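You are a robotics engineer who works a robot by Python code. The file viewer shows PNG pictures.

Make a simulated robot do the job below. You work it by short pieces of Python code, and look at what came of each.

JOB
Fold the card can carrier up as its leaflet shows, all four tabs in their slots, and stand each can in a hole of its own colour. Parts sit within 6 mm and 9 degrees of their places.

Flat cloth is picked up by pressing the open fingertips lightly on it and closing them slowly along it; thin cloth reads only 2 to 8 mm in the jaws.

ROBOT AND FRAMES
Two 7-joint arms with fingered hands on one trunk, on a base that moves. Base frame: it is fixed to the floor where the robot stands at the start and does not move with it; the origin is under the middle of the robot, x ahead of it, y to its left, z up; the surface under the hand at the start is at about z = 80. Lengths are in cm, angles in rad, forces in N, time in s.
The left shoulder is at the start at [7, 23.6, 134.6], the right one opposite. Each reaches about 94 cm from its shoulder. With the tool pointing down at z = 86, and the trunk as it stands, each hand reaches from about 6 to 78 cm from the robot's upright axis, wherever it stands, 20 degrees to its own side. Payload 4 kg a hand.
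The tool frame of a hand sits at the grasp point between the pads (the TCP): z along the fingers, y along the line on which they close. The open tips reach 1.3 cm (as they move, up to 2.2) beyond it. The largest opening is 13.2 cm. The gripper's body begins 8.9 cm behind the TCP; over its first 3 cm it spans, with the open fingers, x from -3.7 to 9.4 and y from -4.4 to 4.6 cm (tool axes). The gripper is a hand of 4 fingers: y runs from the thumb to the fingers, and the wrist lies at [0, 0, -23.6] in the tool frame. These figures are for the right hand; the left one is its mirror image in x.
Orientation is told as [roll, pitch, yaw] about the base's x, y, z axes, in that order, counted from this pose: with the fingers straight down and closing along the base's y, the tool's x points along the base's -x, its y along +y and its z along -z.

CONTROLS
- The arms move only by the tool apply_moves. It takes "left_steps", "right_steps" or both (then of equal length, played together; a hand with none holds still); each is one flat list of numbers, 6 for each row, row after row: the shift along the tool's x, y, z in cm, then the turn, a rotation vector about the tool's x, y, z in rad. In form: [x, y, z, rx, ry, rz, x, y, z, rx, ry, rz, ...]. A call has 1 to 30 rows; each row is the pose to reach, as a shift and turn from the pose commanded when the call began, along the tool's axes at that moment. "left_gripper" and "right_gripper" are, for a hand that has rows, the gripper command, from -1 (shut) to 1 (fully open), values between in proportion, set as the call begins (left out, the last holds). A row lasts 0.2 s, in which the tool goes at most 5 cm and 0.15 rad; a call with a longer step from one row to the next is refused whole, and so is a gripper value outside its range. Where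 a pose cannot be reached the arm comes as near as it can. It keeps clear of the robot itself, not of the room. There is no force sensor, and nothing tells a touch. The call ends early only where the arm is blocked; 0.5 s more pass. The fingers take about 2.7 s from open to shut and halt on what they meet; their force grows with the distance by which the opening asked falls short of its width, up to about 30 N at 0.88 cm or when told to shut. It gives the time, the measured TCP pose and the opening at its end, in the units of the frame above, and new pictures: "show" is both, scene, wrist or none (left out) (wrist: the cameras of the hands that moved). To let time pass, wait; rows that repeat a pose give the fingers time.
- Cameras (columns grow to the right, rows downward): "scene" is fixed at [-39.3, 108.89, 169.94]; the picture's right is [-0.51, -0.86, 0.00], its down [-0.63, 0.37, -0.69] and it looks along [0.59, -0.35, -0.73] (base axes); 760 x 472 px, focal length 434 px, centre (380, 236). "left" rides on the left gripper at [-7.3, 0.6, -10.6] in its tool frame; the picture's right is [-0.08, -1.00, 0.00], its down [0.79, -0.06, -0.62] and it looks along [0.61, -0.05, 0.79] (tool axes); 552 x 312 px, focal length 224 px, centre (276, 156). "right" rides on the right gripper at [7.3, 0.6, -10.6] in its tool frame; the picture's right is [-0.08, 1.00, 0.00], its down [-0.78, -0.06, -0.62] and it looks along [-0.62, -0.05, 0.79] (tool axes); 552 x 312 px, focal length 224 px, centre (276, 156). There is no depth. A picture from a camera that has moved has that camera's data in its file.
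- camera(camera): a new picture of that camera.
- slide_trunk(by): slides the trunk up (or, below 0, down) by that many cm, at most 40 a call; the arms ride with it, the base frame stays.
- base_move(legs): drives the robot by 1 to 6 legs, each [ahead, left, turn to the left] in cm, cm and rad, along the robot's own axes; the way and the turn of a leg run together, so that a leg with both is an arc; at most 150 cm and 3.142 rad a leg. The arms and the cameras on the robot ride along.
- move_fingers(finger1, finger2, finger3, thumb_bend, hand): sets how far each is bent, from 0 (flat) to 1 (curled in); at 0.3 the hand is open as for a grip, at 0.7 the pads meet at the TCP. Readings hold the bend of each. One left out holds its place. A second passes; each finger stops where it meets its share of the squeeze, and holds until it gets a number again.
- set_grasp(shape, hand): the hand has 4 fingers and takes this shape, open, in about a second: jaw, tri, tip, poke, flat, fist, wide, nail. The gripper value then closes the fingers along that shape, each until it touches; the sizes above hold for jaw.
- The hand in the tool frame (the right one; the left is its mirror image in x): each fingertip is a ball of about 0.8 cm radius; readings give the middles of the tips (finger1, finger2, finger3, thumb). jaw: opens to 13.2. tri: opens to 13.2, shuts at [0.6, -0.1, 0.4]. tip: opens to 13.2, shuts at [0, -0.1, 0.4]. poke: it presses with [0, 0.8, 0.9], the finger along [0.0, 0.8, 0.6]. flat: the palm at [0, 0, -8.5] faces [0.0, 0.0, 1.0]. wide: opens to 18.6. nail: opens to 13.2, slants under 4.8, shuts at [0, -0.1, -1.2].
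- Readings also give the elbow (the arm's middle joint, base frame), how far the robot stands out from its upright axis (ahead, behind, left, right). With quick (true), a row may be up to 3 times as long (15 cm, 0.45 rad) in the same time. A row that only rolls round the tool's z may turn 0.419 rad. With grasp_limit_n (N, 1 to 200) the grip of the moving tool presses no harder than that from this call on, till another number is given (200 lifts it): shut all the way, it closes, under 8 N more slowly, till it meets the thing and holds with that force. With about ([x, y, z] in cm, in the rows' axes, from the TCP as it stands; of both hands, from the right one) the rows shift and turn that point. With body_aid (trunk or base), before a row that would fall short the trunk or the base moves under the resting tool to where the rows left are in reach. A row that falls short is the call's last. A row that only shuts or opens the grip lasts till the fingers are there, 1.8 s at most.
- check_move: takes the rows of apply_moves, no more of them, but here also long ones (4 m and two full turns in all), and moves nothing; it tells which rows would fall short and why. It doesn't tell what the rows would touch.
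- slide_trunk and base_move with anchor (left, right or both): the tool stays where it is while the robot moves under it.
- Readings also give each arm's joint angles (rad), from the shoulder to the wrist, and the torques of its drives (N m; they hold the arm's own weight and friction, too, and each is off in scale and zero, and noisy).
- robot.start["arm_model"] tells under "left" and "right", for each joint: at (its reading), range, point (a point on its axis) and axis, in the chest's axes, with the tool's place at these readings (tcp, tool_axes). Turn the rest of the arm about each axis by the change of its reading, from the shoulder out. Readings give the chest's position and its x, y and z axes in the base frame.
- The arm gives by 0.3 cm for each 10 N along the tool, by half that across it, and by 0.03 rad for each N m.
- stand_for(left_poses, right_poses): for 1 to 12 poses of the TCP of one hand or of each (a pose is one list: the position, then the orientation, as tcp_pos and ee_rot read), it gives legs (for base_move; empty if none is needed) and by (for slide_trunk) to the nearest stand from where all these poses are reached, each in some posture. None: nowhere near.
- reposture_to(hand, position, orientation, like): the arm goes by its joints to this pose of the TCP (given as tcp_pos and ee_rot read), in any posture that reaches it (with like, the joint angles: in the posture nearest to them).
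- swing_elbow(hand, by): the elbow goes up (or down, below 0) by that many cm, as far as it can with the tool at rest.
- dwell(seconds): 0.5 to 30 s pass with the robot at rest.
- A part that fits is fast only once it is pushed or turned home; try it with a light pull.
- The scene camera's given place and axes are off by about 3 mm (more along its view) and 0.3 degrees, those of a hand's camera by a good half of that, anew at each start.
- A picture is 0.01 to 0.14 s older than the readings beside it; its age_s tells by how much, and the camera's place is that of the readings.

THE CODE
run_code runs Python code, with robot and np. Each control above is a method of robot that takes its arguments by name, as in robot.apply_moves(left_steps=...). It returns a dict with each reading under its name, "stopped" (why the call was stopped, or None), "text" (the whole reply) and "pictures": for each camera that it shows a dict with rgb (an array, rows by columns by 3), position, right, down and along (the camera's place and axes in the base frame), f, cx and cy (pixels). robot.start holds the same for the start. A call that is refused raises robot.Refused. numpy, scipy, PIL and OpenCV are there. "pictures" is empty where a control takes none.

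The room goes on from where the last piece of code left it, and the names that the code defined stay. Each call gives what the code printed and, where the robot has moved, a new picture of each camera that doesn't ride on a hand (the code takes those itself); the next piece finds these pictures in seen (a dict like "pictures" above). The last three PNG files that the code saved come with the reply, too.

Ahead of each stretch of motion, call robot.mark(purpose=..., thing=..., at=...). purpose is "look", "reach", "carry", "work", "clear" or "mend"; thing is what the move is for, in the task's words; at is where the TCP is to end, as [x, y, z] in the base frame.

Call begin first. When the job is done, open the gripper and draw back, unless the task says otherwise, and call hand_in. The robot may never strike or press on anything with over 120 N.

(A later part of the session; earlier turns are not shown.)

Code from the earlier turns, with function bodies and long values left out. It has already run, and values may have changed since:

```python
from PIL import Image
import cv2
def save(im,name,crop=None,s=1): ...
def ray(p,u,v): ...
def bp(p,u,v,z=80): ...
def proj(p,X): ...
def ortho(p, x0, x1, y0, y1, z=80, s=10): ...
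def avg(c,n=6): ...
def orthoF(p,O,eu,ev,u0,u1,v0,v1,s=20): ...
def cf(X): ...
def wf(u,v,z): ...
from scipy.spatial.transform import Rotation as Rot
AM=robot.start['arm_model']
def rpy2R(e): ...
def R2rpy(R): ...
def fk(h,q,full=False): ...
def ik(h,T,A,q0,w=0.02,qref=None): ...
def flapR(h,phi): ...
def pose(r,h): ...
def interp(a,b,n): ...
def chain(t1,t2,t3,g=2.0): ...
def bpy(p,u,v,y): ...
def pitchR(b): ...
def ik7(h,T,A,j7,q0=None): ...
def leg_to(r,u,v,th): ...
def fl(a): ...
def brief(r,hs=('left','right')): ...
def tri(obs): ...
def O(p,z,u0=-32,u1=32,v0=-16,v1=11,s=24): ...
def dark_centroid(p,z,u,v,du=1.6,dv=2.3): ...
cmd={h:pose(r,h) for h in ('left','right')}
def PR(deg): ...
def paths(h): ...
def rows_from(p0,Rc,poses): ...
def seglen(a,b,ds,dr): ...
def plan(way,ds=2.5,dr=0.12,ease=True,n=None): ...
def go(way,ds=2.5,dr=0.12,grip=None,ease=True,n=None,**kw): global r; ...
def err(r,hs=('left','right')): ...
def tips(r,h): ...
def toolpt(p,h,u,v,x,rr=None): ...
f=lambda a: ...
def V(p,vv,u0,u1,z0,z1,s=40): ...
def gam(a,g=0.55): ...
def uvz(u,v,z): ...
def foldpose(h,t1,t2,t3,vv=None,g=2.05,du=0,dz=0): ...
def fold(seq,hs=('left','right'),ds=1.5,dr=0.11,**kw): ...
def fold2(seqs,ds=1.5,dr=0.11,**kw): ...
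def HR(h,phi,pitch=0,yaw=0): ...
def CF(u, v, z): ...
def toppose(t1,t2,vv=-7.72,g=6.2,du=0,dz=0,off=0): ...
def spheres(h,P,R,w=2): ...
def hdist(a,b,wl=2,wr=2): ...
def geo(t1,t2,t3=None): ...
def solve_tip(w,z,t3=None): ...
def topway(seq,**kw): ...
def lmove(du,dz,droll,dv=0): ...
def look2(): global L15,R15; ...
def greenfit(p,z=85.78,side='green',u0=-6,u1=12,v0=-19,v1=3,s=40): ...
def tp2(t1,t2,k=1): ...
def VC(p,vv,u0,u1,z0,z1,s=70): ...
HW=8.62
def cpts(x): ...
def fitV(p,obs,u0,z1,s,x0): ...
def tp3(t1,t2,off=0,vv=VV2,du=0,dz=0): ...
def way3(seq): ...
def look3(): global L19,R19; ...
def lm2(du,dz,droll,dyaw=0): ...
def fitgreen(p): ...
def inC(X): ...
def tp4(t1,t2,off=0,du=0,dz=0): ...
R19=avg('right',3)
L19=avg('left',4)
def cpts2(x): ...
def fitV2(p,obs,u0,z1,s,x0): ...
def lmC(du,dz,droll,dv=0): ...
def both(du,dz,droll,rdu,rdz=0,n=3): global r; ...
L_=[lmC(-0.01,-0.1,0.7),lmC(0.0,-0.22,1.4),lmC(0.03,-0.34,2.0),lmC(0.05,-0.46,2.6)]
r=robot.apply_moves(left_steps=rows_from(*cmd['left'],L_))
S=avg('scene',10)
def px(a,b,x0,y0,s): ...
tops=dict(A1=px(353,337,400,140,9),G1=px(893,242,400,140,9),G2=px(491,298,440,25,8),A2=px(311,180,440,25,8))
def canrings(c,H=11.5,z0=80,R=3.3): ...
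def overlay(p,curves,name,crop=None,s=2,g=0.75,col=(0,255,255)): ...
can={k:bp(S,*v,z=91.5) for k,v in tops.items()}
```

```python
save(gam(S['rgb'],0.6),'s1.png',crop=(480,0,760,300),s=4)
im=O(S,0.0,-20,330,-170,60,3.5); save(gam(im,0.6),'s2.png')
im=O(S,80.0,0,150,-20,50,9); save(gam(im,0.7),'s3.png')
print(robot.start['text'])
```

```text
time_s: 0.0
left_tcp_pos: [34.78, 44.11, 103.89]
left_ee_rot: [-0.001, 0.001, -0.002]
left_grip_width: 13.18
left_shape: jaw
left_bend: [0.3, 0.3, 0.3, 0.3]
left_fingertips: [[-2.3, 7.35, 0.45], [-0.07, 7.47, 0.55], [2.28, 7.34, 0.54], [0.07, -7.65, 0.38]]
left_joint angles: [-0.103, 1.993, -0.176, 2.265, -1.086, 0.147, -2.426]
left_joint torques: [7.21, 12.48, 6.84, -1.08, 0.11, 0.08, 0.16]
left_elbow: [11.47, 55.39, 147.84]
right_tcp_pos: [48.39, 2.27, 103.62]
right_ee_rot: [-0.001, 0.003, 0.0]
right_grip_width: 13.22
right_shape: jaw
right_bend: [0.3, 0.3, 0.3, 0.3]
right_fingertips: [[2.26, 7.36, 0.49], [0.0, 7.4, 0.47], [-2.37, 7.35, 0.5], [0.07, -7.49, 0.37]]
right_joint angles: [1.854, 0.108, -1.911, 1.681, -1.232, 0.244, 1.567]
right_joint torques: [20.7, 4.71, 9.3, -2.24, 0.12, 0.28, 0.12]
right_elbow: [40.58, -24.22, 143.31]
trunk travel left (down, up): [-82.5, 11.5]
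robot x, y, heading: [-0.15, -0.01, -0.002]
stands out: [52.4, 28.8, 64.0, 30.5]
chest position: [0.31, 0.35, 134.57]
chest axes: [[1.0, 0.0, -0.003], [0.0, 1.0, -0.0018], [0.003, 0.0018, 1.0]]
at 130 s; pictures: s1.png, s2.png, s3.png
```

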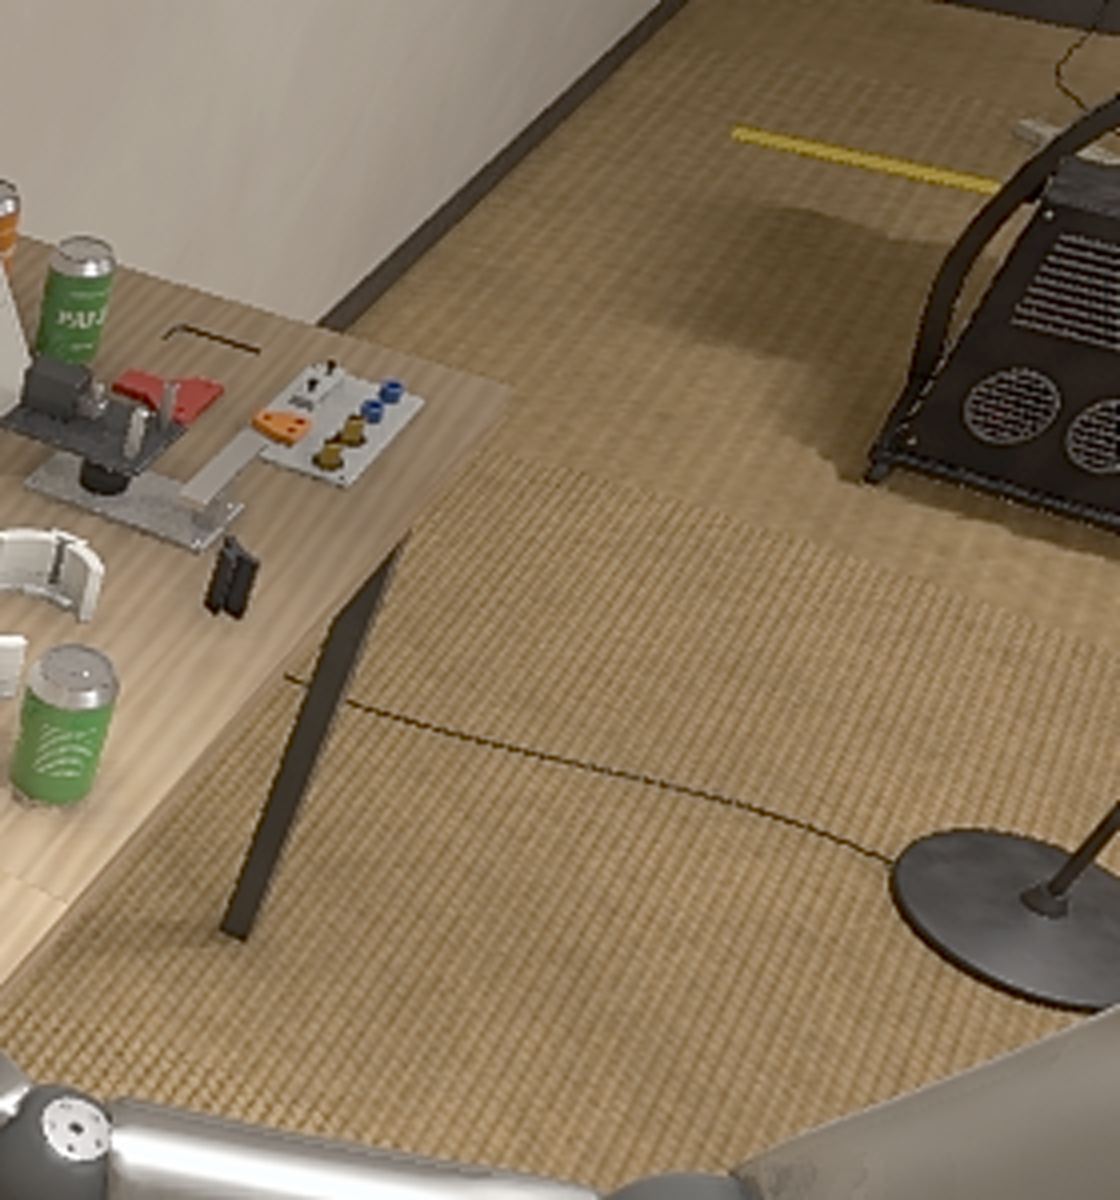

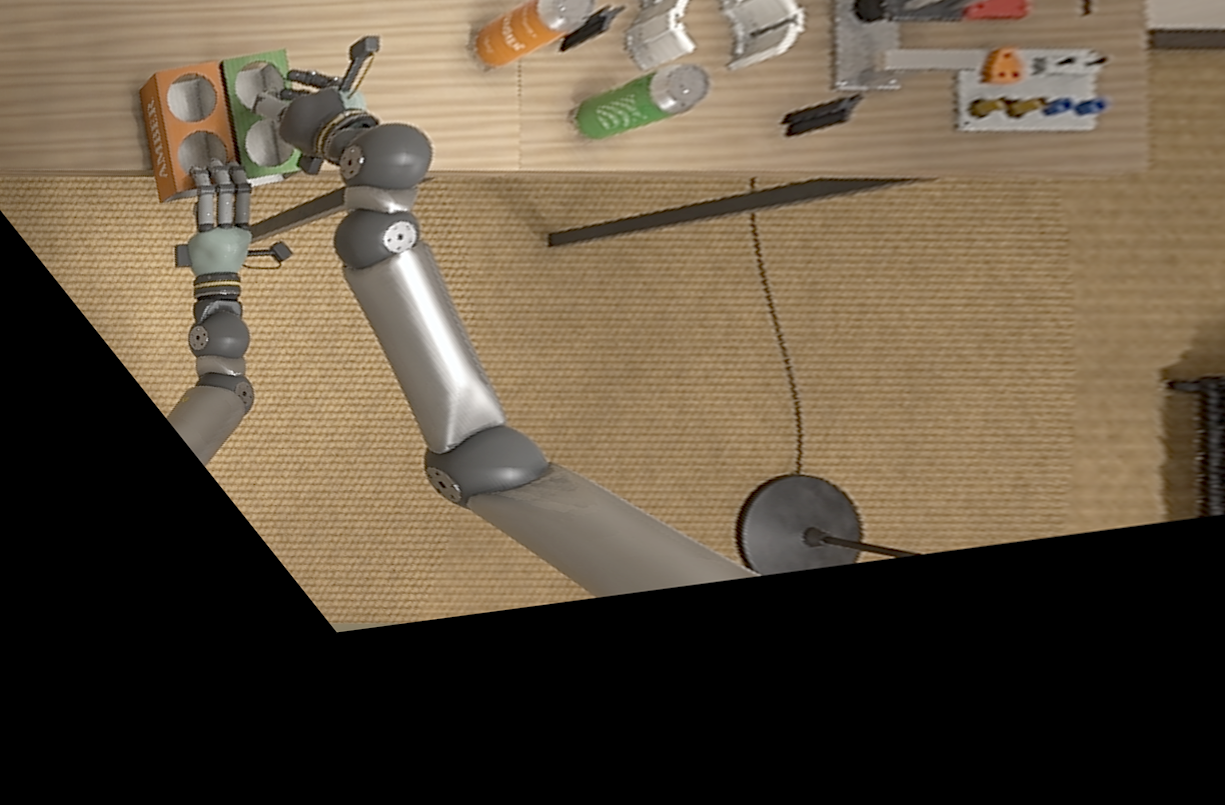

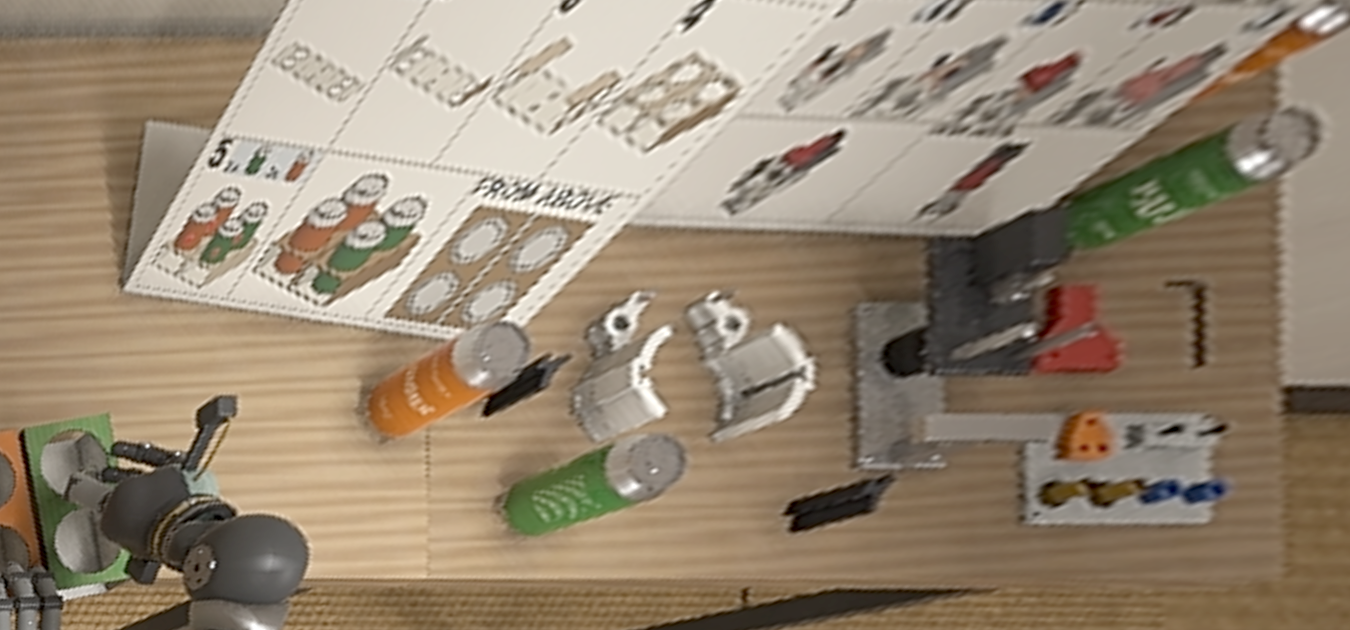

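```python
S0=robot.start['pictures']['scene']
save(gam(S0['rgb'],0.7),'s1.png',s=2)
print(list(robot.start['pictures']))
save(gam(robot.start['pictures']['left']['rgb'],0.7),'s2.png',s=2)
save(gam(robot.start['pictures']['right']['rgb'],0.7),'s3.png',s=2)
print(AM['left']); print(AM['right'])
```

```text
['scene', 'right', 'left']
{'at': [-0.10228, 1.99404, -0.17645, 2.26614, -1.08472, 0.14608, -2.42548], 'range': [[-1.15192, 2.96706], [-0.40143, 2.56563], [-2.56563, 2.56563], [0.03491, 2.51327], [-1.46608, 1.46608], [-2.00713, 2.00713], [-3.00197, 3.00197]], 'point': [[6.6, 15.98, 0.08], [6.6, 23.3, 0.09], [7.02, 32.8, 4.37], [11.04, 55.18, 13.54], [33.07, 42.73, 1.12], [33.86, 43.61, -6.64], [33.89, 43.62, -12.13]], 'axis': [[0.0, -1.0, -0.0018], [0.9951, 0.0002, -0.0991], [-0.0407, -0.911, -0.4103], [-0.2637, 0.4059, -0.8751], [-0.6487, -0.746, -0.1506], [-0.7544, 0.6564, -0.002], [-0.0049, -0.0025, 1.0]], 'slides': [False, False, False, False, False, False, False], 'tcp': [33.98, 43.67, -30.27], 'tool_axes': [[-1.0, -0.0001, -0.0049], [-0.0001, 1.0, 0.0025], [0.0049, 0.0025, -1.0]]}
{'at': [1.85371, 0.10751, -1.91183, 1.6804, -1.23255, 0.24452, 1.56678], 'range': [[-1.15192, 2.96706], [-0.40143, 2.56563], [-2.56563, 2.56563], [0.03491, 2.51327], [-1.46608, 1.46608], [-2.00713, 2.00713], [-3.00197, 3.00197]], 'point': [[6.6, -16.47, 0.02], [6.6, -23.8, 0.0], [16.54, -24.92, 2.92], [40.33, -24.6, 8.83], [45.78, 1.82, 0.65], [47.71, 1.83, -6.96], [47.74, 1.84, -12.46]], 'axis': [[0.0, -1.0, -0.0018], [0.2821, 0.0018, -0.9594], [0.9539, -0.1078, 0.2803], [-0.2314, 0.3309, 0.9149], [0.9691, -0.0046, 0.2468], [0.0042, 1.0, 0.002], [0.0049, 0.002, -1.0]], 'slides': [False, False, False, False, False, False, False], 'tcp': [47.83, 1.88, -30.59], 'tool_axes': [[-1.0, 0.0001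, -0.0049], [0.0001, 1.0, 0.002], [0.0049, 0.002, -1.0]]}
at 130 s; pictures: s1.png, s2.png, s3.png
```

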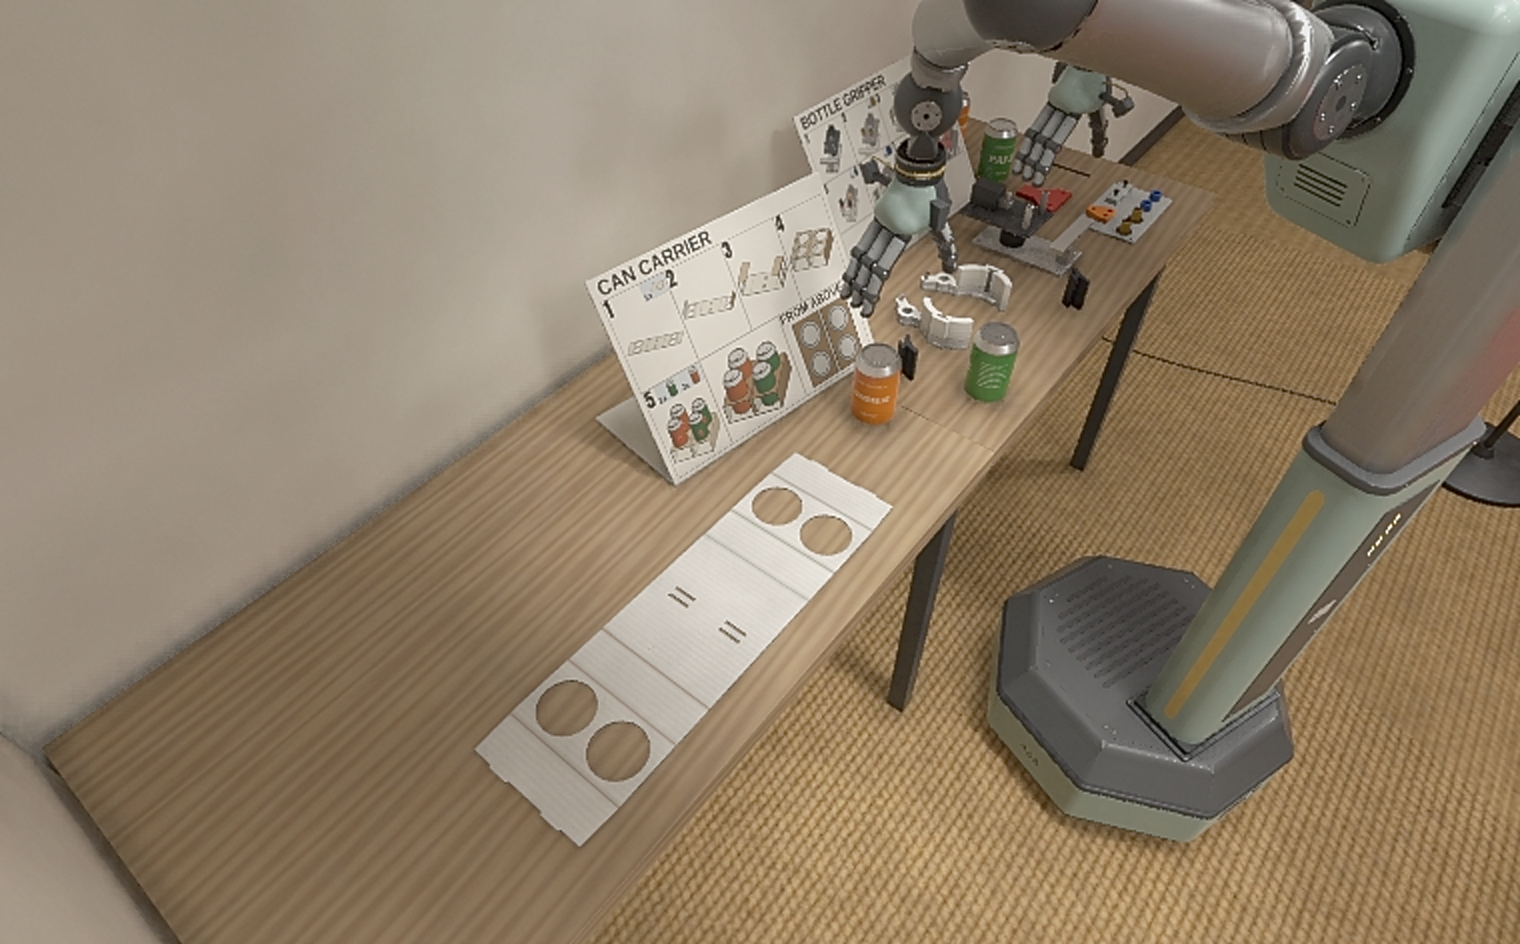

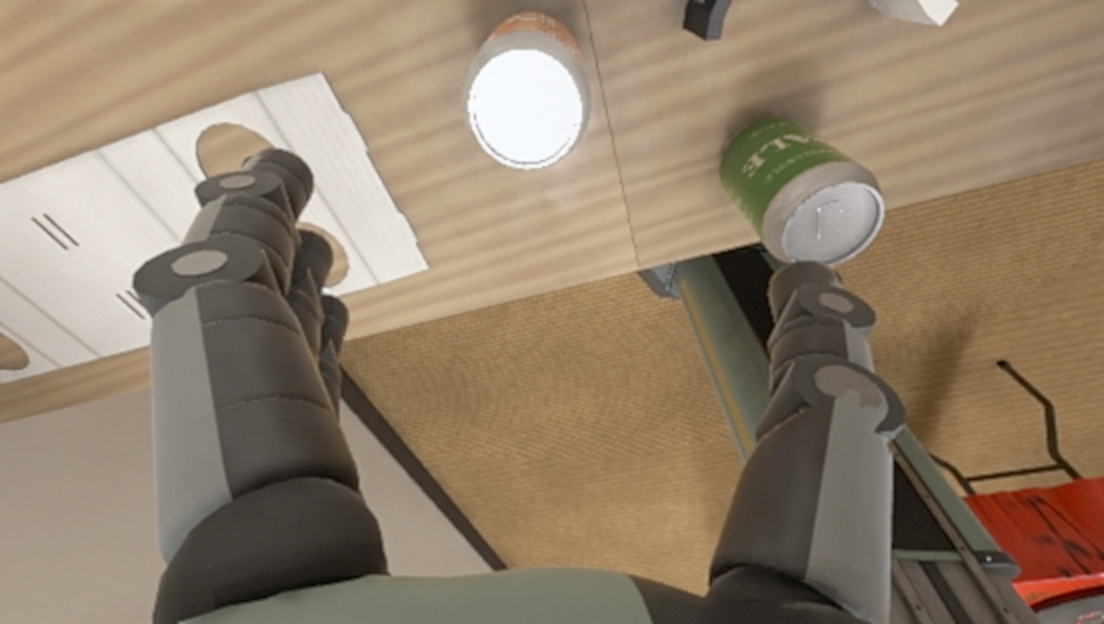

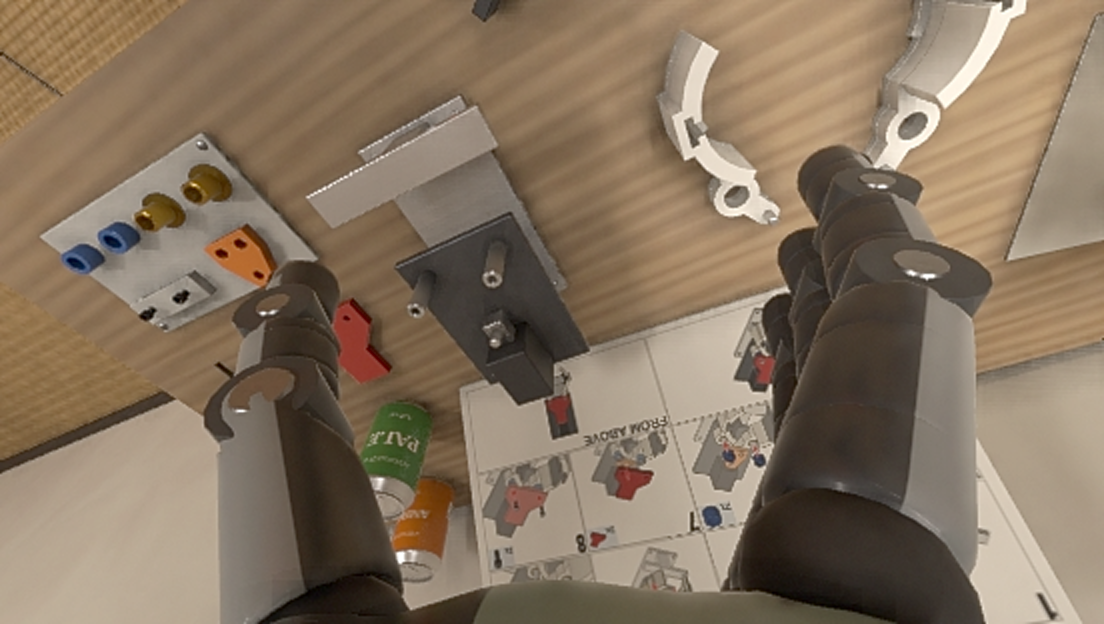

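```python
L0=robot.start['pictures']['left']; R0=robot.start['pictures']['right']
for k,(p,a,b) in dict(A1=(L0,527,107),G1=(L0,831,222),G2=(R0,384,503),A2=(R0,416,567)).items():
    X,e=tri([(S,*tops[k]),(p,*px(a,b,0,0,2))]); print(k,cf(X),np.round(e,1), cf(bp(p,*px(a,b,0,0,2),z=92.2)), cf(bp(S,*tops[k],z=92.2)))
can=dict(A1=bp(L0,*px(527,107,0,0,2),z=92.2),G1=bp(L0,*px(831,222,0,0,2),z=92.2),G2=bp(R0,*px(384,503,0,0,2),z=92.2),A2=bp(R0,*px(416,567,0,0,2),z=92.2))
overlay(L0,sum([canrings(can[k],12.2) for k in ('A1','G1')],[]),'s1.png',(210,0,460,150),5)
overlay(R0,sum([canrings(can[k],12.2) for k in ('A2','G2')],[]),'s2.png',(150,170,290,312),7)
print('leaflet corner',cf(bp(R0,*px(460,388,0,0,2))), 'table end',cf(bp(R0,*px(170,395,0,0,2))),'wall',cf(bp(R0,*px(465,505,0,0,2))))
```

```text
A1 [42.99  4.7  91.36] [0.9 2.7] [42.95  5.09 92.2 ] [42.24  4.   92.2 ]
G1 [58.02 -6.36 91.06] [1.5 3.8] [57.03 -5.22 92.2 ] [57.14 -6.95 92.2 ]
G2 [115.26  23.1   93.12] [1.2 2.6] [115.93  23.68  92.2 ] [118.06  24.39  92.2 ]
A2 [122.23  37.09  92.5 ] [1.9 3.6] [121.42  36.3   92.2 ] [124.49  38.2   92.2 ]
leaflet corner [109.95  23.77  80.  ] table end [140.54  10.72  80.  ] wall [122.9   45.42  80.  ]
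at 130 s; pictures: s1.png, s2.png
```

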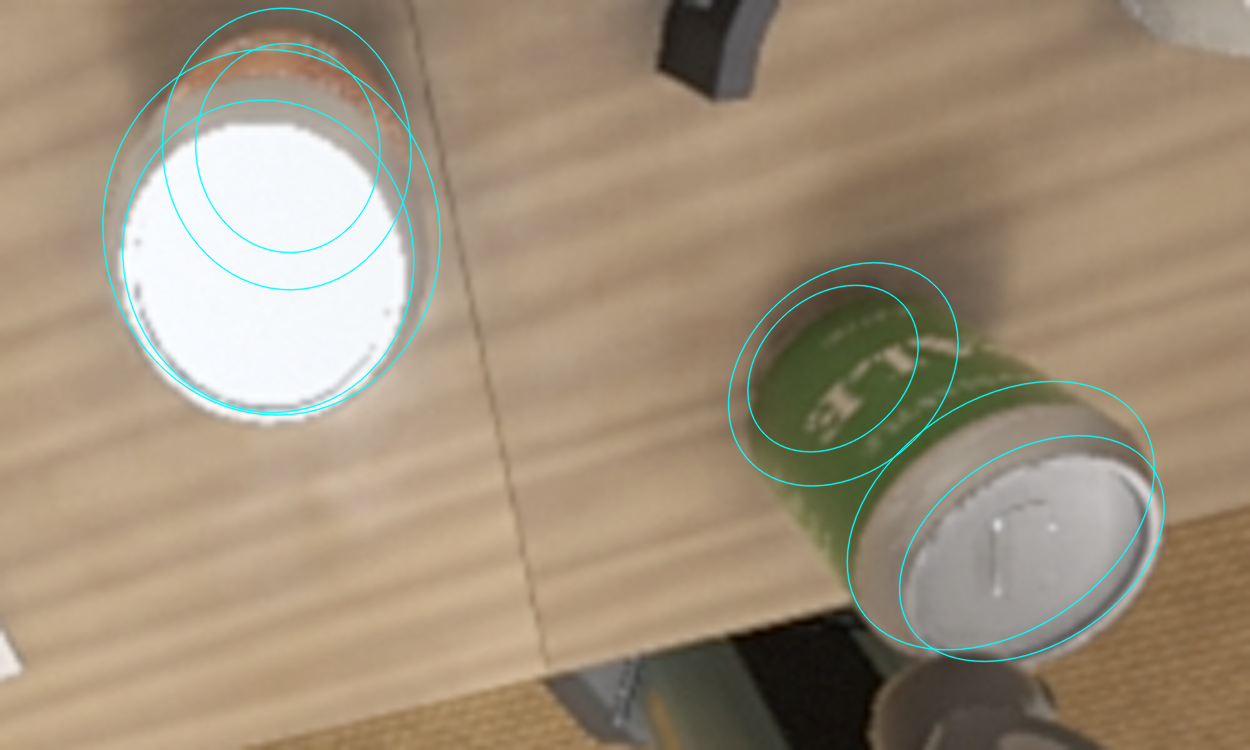

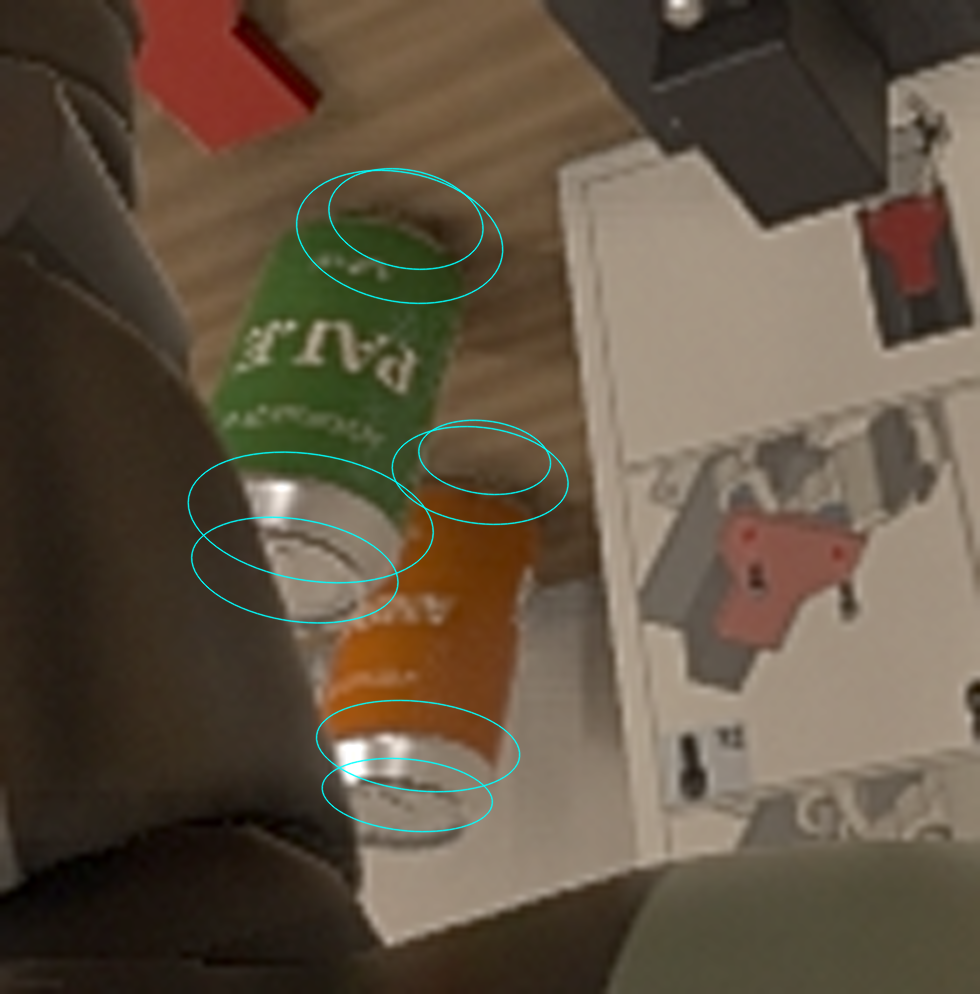

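```python
CU,CV,YAW=fitgreen(R19)
p,R=cmd['left']; back=-R[:,2].copy(); back[2]=0; back/=np.linalg.norm(back)
p1=p+[0,0,0.25]; p2=p1+5.0*back
robot.mark(purpose='clear',thing='can carrier',at=[float(x) for x in p2])
L_=[(p+[0,0,0.08],R),(p+[0,0,0.16],R),(p1,R),(p1,R)]
r=robot.apply_moves(left_steps=rows_from(p,R,L_),left_gripper=-0.62); cmd['left']=L_[-1]
print(r['stopped'],r['left_grip_width'],tips(r,'left'))
if r['left_grip_width']>2.0:
    go({'left':[(p2,R)]},ds=1.8)
err(r); look3(); print(fitgreen(R19))
```

```text
Traceback (most recent call last):
  File "code89", line 7, in <module>
    print(r['stopped'],r['left_grip_width'],tips(r,'left'))
                                            ~~~~^^^^^^^^^^
  File "code15", line 34, in tips
    p,R=pose(r,h); return np.array([cf(p+R@np.array(t)) for t in r[h+'_fingertips']])
        ~~~~^^^^^
  File "code6", line 3, in pose
    def pose(r,h): return np.array(r[h+'_tcp_pos'],float), rpy2R(r[h+'_ee_rot'])
                                                           ~~~~~^^^^^^^^^^^^^^^^
  File "code5", line 6, in rpy2R
    def rpy2R(e): return Rot.from_euler('xyz',e).as_matrix()@R0
                         ~~~~~~~~~~~~~~~~~~~~~~~~~~~~~~~~~~~^~~
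ValueError: matmul: Input operand 1 does not have enough dimensions (has 0, gufunc core with signature (n?,k),(k,m?)->(n?,m?) requires 1)
at 132 s; pictures: scene
```

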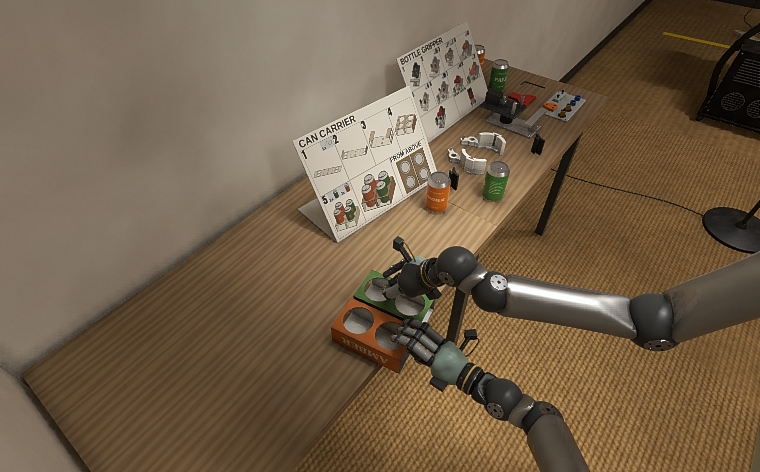

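```python
Rs0=R0; Ls0=L0
R0=np.diag([-1.,1,-1])
print(r['stopped'],r['left_grip_width']); print(tips(r,'left')); err(r); look3(); print(fitgreen(R19))
```

```text
None 2.49
[[ -0.07 -15.11  87.97]
 [ -2.37 -14.96  87.79]
 [ -4.73 -15.18  87.57]
 [ -2.04 -15.63  83.55]]
left uvz [ -2.22 -15.77  85.8 ] dev [-0.15  0.22  0.04] rot(u,v,z) deg [ 0.15 -0.3  -0.14] w 2.49 tq [8.98, -6.19, 0.44, 7.52, 0.68, 1.02, 0.2]
right uvz [ 5.59 -6.3  88.56] dev [-0.17  0.05  0.77] rot(u,v,z) deg [0.05 0.18 0.03] w 0.37 tq [8.26, 1.53, 2.43, 2.33, 0.66, -1.02, 0.07]
(np.float64(0.4065269686744042), np.float64(-8.473537128619071), np.float64(10.809823202059844))
at 132 s; pictures: o.png, o2.png
```

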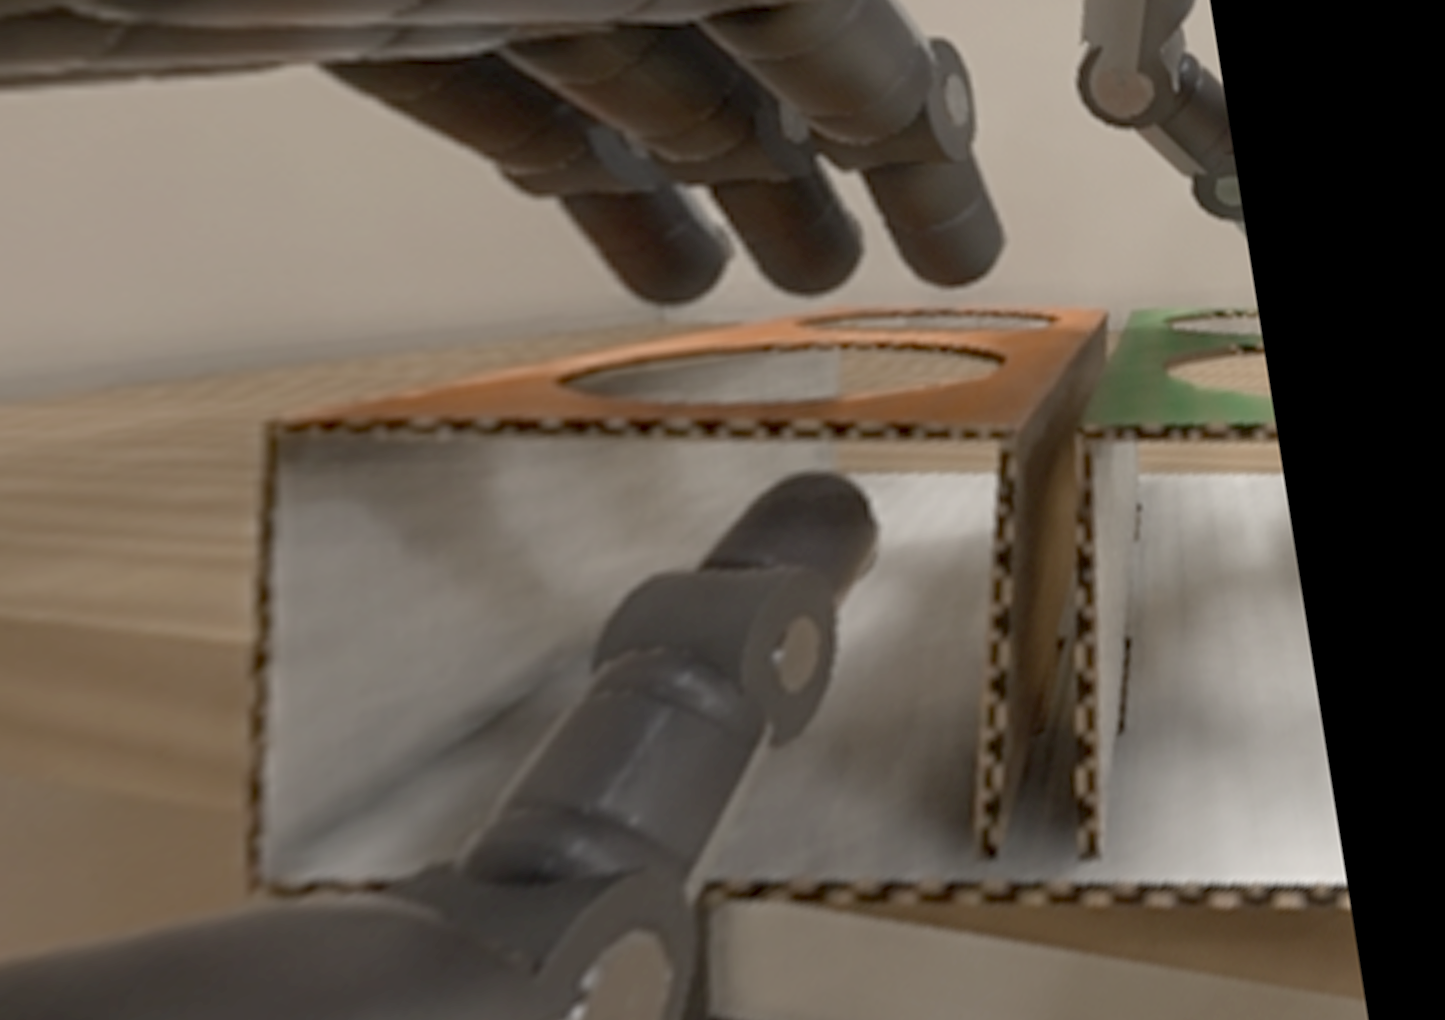

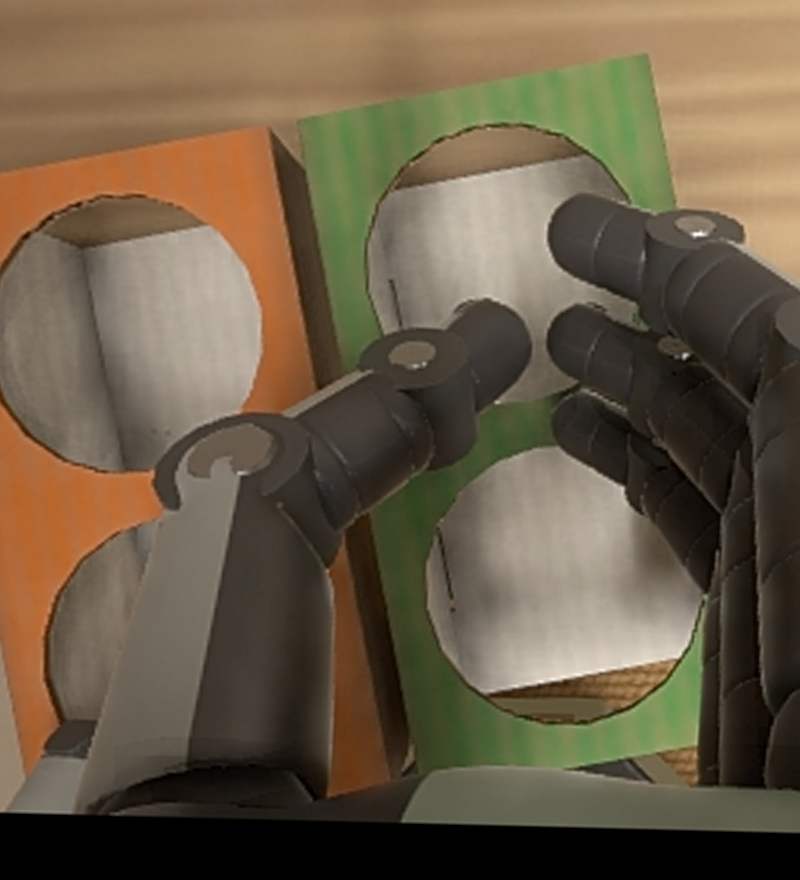

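```python
CU,CV,YAW=fitgreen(R19)
p,R=cmd['right']; f3=p+R@np.array([-2.3,0.8,0.5])
def slid(t,dz):
    Z=Rot.from_euler('z',np.radians(-10*t)).as_matrix()
    return (f3+Z@(p-f3)+uvz(-0.5*t,9.2*t,dz),Z@R)
way=[slid(0.03,0.2),slid(0.5,0.25),slid(1,0.25)]
print(robot.check_move(right_steps=rows_from(p,R,way))['text'][:300])
robot.mark(purpose='work',thing='can carrier: back onto the table',at=[float(x) for x in way[-1][0]])
go({'right':way},ds=1.3); err(r); print(tips(r,'right'))
R19=avg('right',3); L19=avg('left',3)
save(gam(O(R19,85.78,-14,14,-13,14,35),0.8),'o2.png'); save(gam(L19['rgb'],0.7),'l.png',s=2)
```

```text
every row is in reach
right fingertips at the last pose, as now bent (base frame): [[23.3, 78.9, 89.1], [21.6, 78.7, 87.6], [19.9, 78.3, 86.2], [21.1, 80.6, 87.8]]
left uvz [ -2.2  -15.77  85.81] dev [-0.13  0.23  0.05] rot(u,v,z) deg [ 0.27 -0.3  -0.13] w 2.49 tq [8.68, -5.86, 0.3, 8.06, 0.78, 0.97, 0.15]
right uvz [ 5.56  2.99 88.6 ] dev [0.03 0.03 0.56] rot(u,v,z) deg [-0.12 -0.29  0.18] w 0.32 tq [15.84, -1.96, 1.59, 5.1, -0.26, 0.33, 0.21]
[[ 6.88  4.9  89.68]
 [ 6.46  3.13 88.27]
 [ 6.28  1.45 86.75]
 [ 4.45  3.37 88.42]]
at 134 s; pictures: scene, o2.png, l.png
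```

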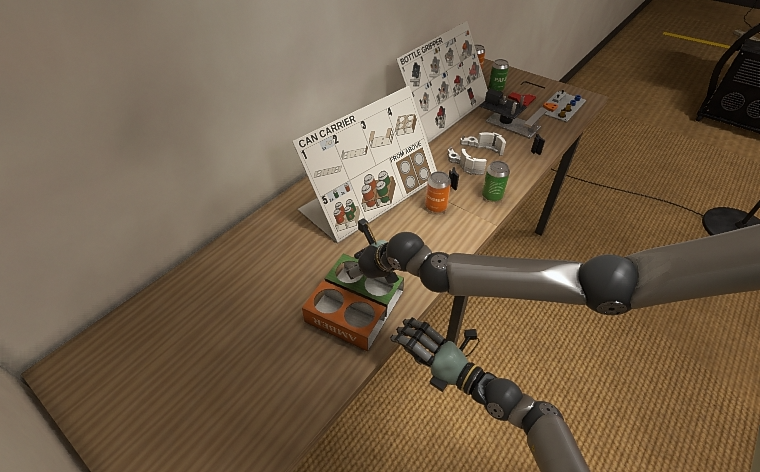

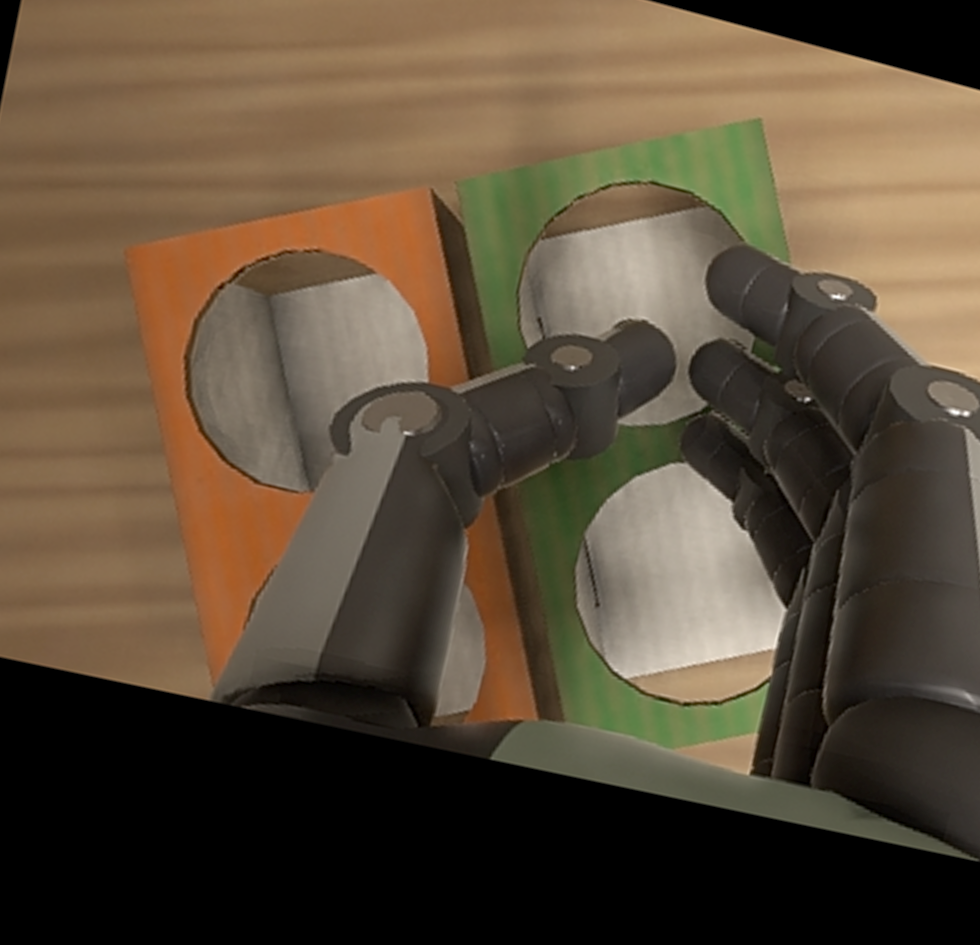

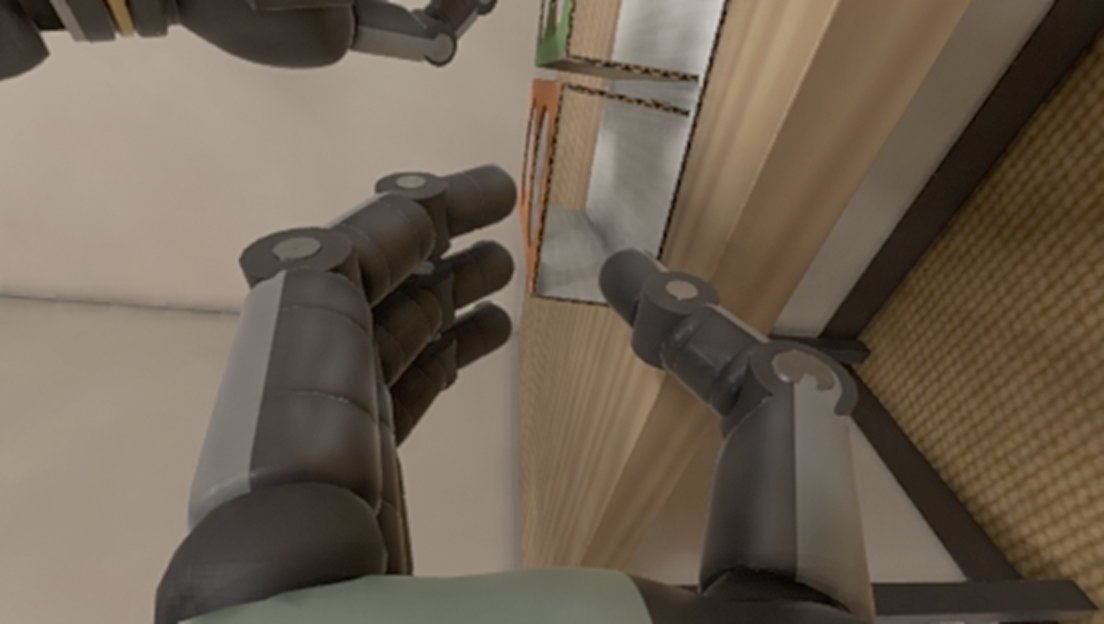

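```python
def ring(c,rad,z,n=73):
    a=np.linspace(0,2*np.pi,n); return np.c_[c[0]+rad*np.cos(a),c[1]+rad*np.sin(a),np.full(n,z)]
HOLE=dict(Ln=(-4.78,-4.08),Lf=(-4.78,4.08),Rn=(5.03,-4.08),Rf=(5.03,4.08))
def carrier_curves():
    cs=[ring(CF(*HOLE[k],0),3.47,85.78) for k in HOLE]
    for u0,u1 in[(-9.3,-0.2),(0.45,9.55)]:
        cs.append(np.array([CF(u0,-HW,85.78),CF(u1,-HW,85.78),CF(u1,HW,85.78),CF(u0,HW,85.78),CF(u0,-HW,85.78)]))
    return cs
CU,CV,YAW=0.17,0.25,11.7
overlay(R19,carrier_curves(),'o.png',(60,30,420,312),4,0.8)
can=dict(A1=wf(43.0,4.6,91.5),G1=wf(57.9,-6.3,91.5),G2=wf(118,25.3,91.5),A2=wf(124,38.5,91.5))
def grasp(h,c,pitch,yaw,z=88.8,back=0):
    R=HR(h,90,pitch,yaw); P=np.array([c[0],c[1],z]); d=R[:,2].copy(); d[2]=0
    return (P-0.45*d-back*R[:,2],R)
def baseuv(r): x,y,a=r['robot x, y, heading']; return cf(np.array([x,y,0]))[:2],a
def shifted(ps,du,dv): return (ps[0]+uvz(du,dv,0),ps[1])
ST1=(50,-60); b0=baseuv(r)[0]; print(b0)
pre={'left':grasp('left',can['A1'],80,-15,back=10.5),'right':grasp('right',can['G1'],80,28,back=10.5)}
tr={h:shifted(pre[h],b0[0]-ST1[0],b0[1]-ST1[1]) for h in pre}
print({h:cf(tr[h][0]) for h in tr},hdist(tr['left'],tr['right'],10,10))
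pl_,Rl=cmd['left']; pr_,Rr=cmd['right']
wl=[(pl_+uvz(-2,-3,3),Rl),tr['left']]; wr=[(pr_+[0,0,3.0],Rr),tr['right']]
pl=plan({'left':wl,'right':wr},4,0.14); print(len(pl['left']),[round(hdist(a,b,7,7),1) for a,b in zip(pl['left'],pl['right'])])
gs={'left':grasp('left',can['A1'],80,-15),'right':grasp('right',can['G1'],80,28)}
gs={h:shifted(gs[h],b0[0]-ST1[0],b0[1]-ST1[1]) for h in gs}
print(robot.check_move(left_steps=rows_from(pl_,Rl,pl['left']+[gs['left']]),right_steps=rows_from(pr_,Rr,pl['right']+[gs['right']]))['text'])
```

```text
[ -0.32 -76.69]
{'left': array([ -7.81, -13.93,  99.14]), 'right': array([  8.48, -24.67,  99.14])} 6.6352217495947174
15 [np.float64(8.8), np.float64(10.1), np.float64(8.7), np.float64(7.7), np.float64(7.3), np.float64(5.1), np.float64(2.2), np.float64(0.2), np.float64(-0.0), np.float64(1.7), np.float64(0.4), np.float64(1.2), np.float64(4.4), np.float64(7.3), np.float64(7.6)]
left hand would fall short: row 9, 10, 11, 12, 13, 14, 15, 16 (row 9: the arm would meet the robot's body; short by 0.9 cm and 0.122 rad; another posture of the arm reaches the last pose; with body_aid the robot looks for a place from which the rows are in reach)
right hand would fall short: row 14, 15 (row 14: joint 6 at its end (1 is at the shoulder); short by 1.0 cm and 0.035 rad; another posture of the arm reaches the last pose; with body_aid the robot looks for a place from which the rows are in reach)
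left fingertips at the last pose, as now bent (base frame): [[4.6, 88.5, 88.7], [2.4, 88.3, 88.2], [0.1, 88.1, 87.9], [2.8, 84.1, 88.5]]
right fingertips at the last pose, as now bent (base frame): [[-0.2, 69.4, 88.7], [-1.7, 67.8, 88.3], [-3.2, 66.1, 87.9], [-3.3, 69.1, 88.5]]
at 134 s; pictures: scene, o.png
```

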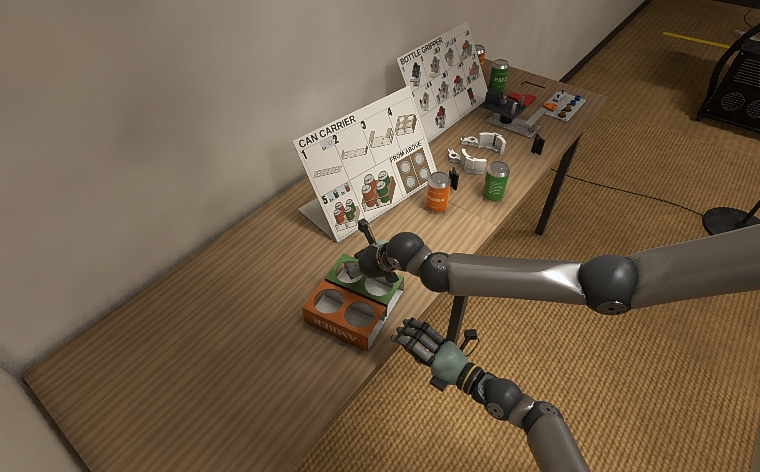

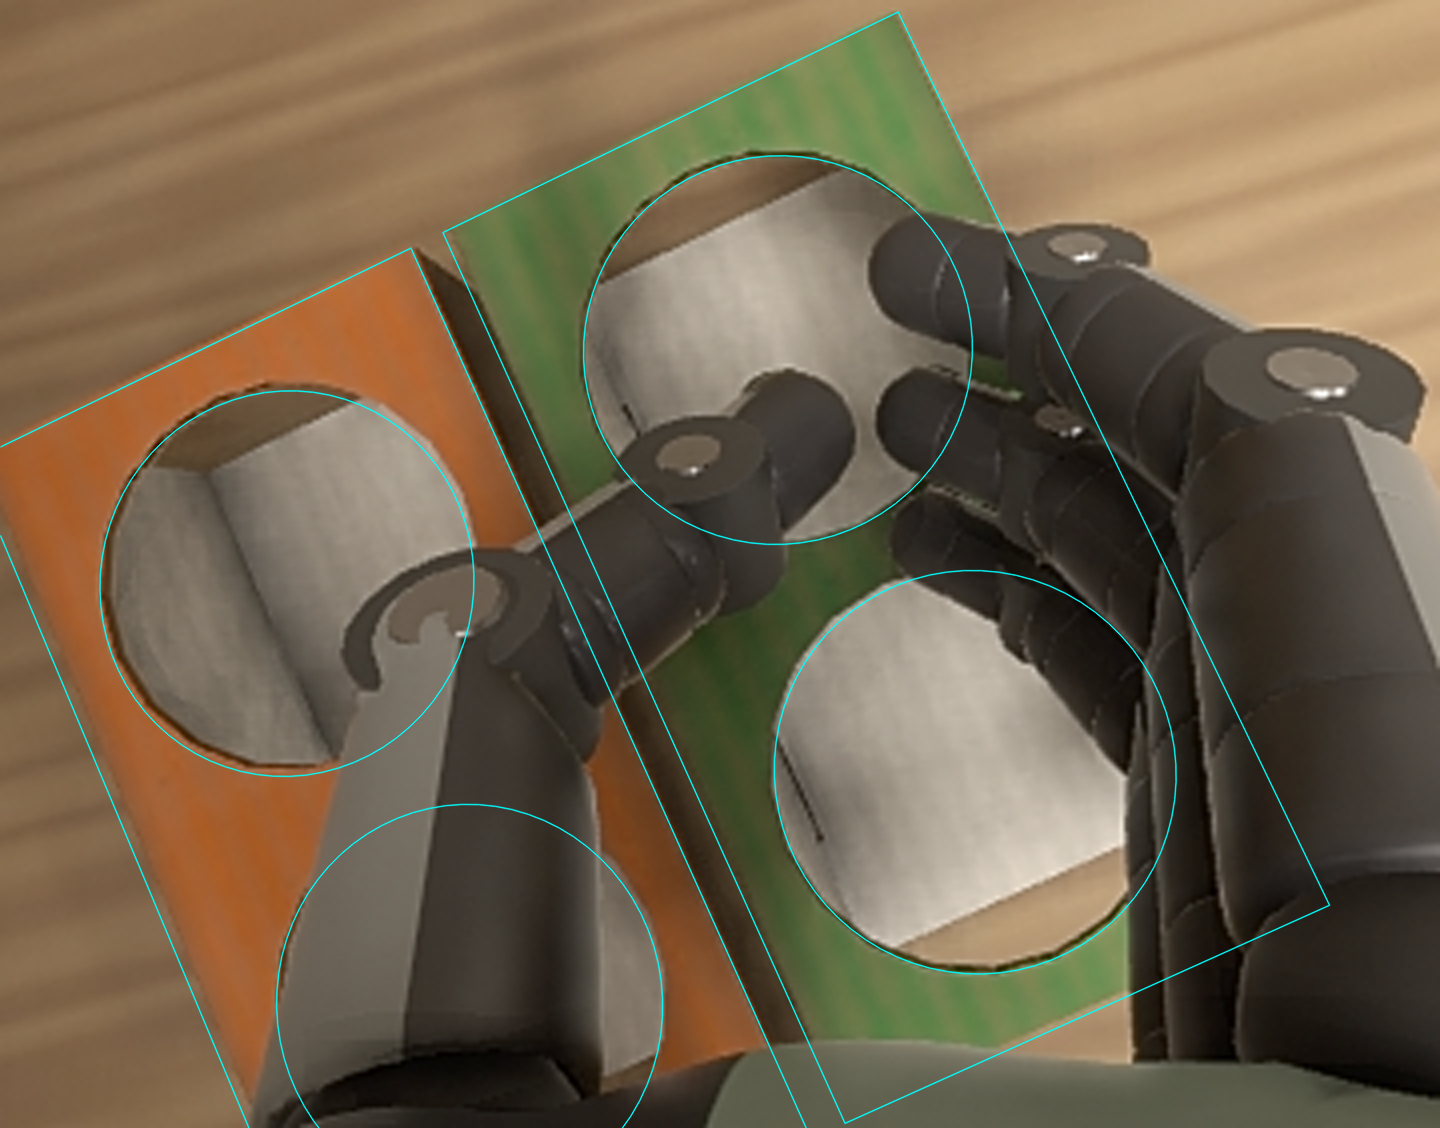

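```python
HOLE=dict(Ln=(-4.75,-3.98),Lf=(-4.75,4.18),Rn=(5.03,-4.03),Rf=(5.03,4.11))
def trial(ST,pitch,yl,yr,back=10.5):
    pre={'left':grasp('left',can['A1'],pitch,yl,back=back),'right':grasp('right',can['G1'],pitch,yr,back=back)}
    tr={h:shifted(pre[h],b0[0]-ST[0],b0[1]-ST[1]) for h in pre}
    gs={'left':grasp('left',can['A1'],pitch,yl),'right':grasp('right',can['G1'],pitch,yr)}
    gs={h:shifted(gs[h],b0[0]-ST[0],b0[1]-ST[1]) for h in gs}
    def mid(a,b,t): return a@Rot.from_rotvec(t*Rot.from_matrix(a.T@b).as_rotvec()).as_matrix()
    wl=[(pl_+uvz(-2,-1.5,2),mid(Rl,tr['left'][1],0.1)),(0.5*(pl_+tr['left'][0])+uvz(-6,-1,1),mid(Rl,tr['left'][1],0.55)),tr['left']]
    wr=[(pr_+[0,0,3.0],Rr),(0.5*(pr_+tr['right'][0])+uvz(4,0,2),mid(Rr,tr['right'][1],0.5)),tr['right']]
    pl=plan({'left':wl,'right':wr},4,0.14); print(ST,pitch,len(pl['left']),min(round(hdist(a,b,7,7),1) for a,b in zip(pl['left'],pl['right'])),hdist(tr['left'],tr['right'],10,10))
    up={h:(gs[h][0]+[0,0,13],gs[h][1]) for h in gs}
    print(robot.check_move(left_steps=rows_from(pl_,Rl,pl['left']+[gs['left'],up['left']]),right_steps=rows_from(pr_,Rr,pl['right']+[gs['right'],up['right']]))['text'].split('left fingertips')[0])
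    return wl,wr
for ST,pitch in[((50,-66),72),((50,-70),72),((50,-68),66)]:
    trial(ST,pitch,-12,25)
```

```text
(50, -66) 72 14 4.6 8.633451542626638
every row is in reach

(50, -70) 72 14 4.6 8.633451542626638
every row is in reach

(50, -68) 66 13 5.2 8.938934293473297
right hand would fall short: row 15 (row 15: the arm would meet the robot's body; short by 11.8 cm and 0.0 rad; another posture of the arm reaches the last pose; with body_aid the robot looks for a place from which the rows are in reach)
at 134 s; pictures: scene
```

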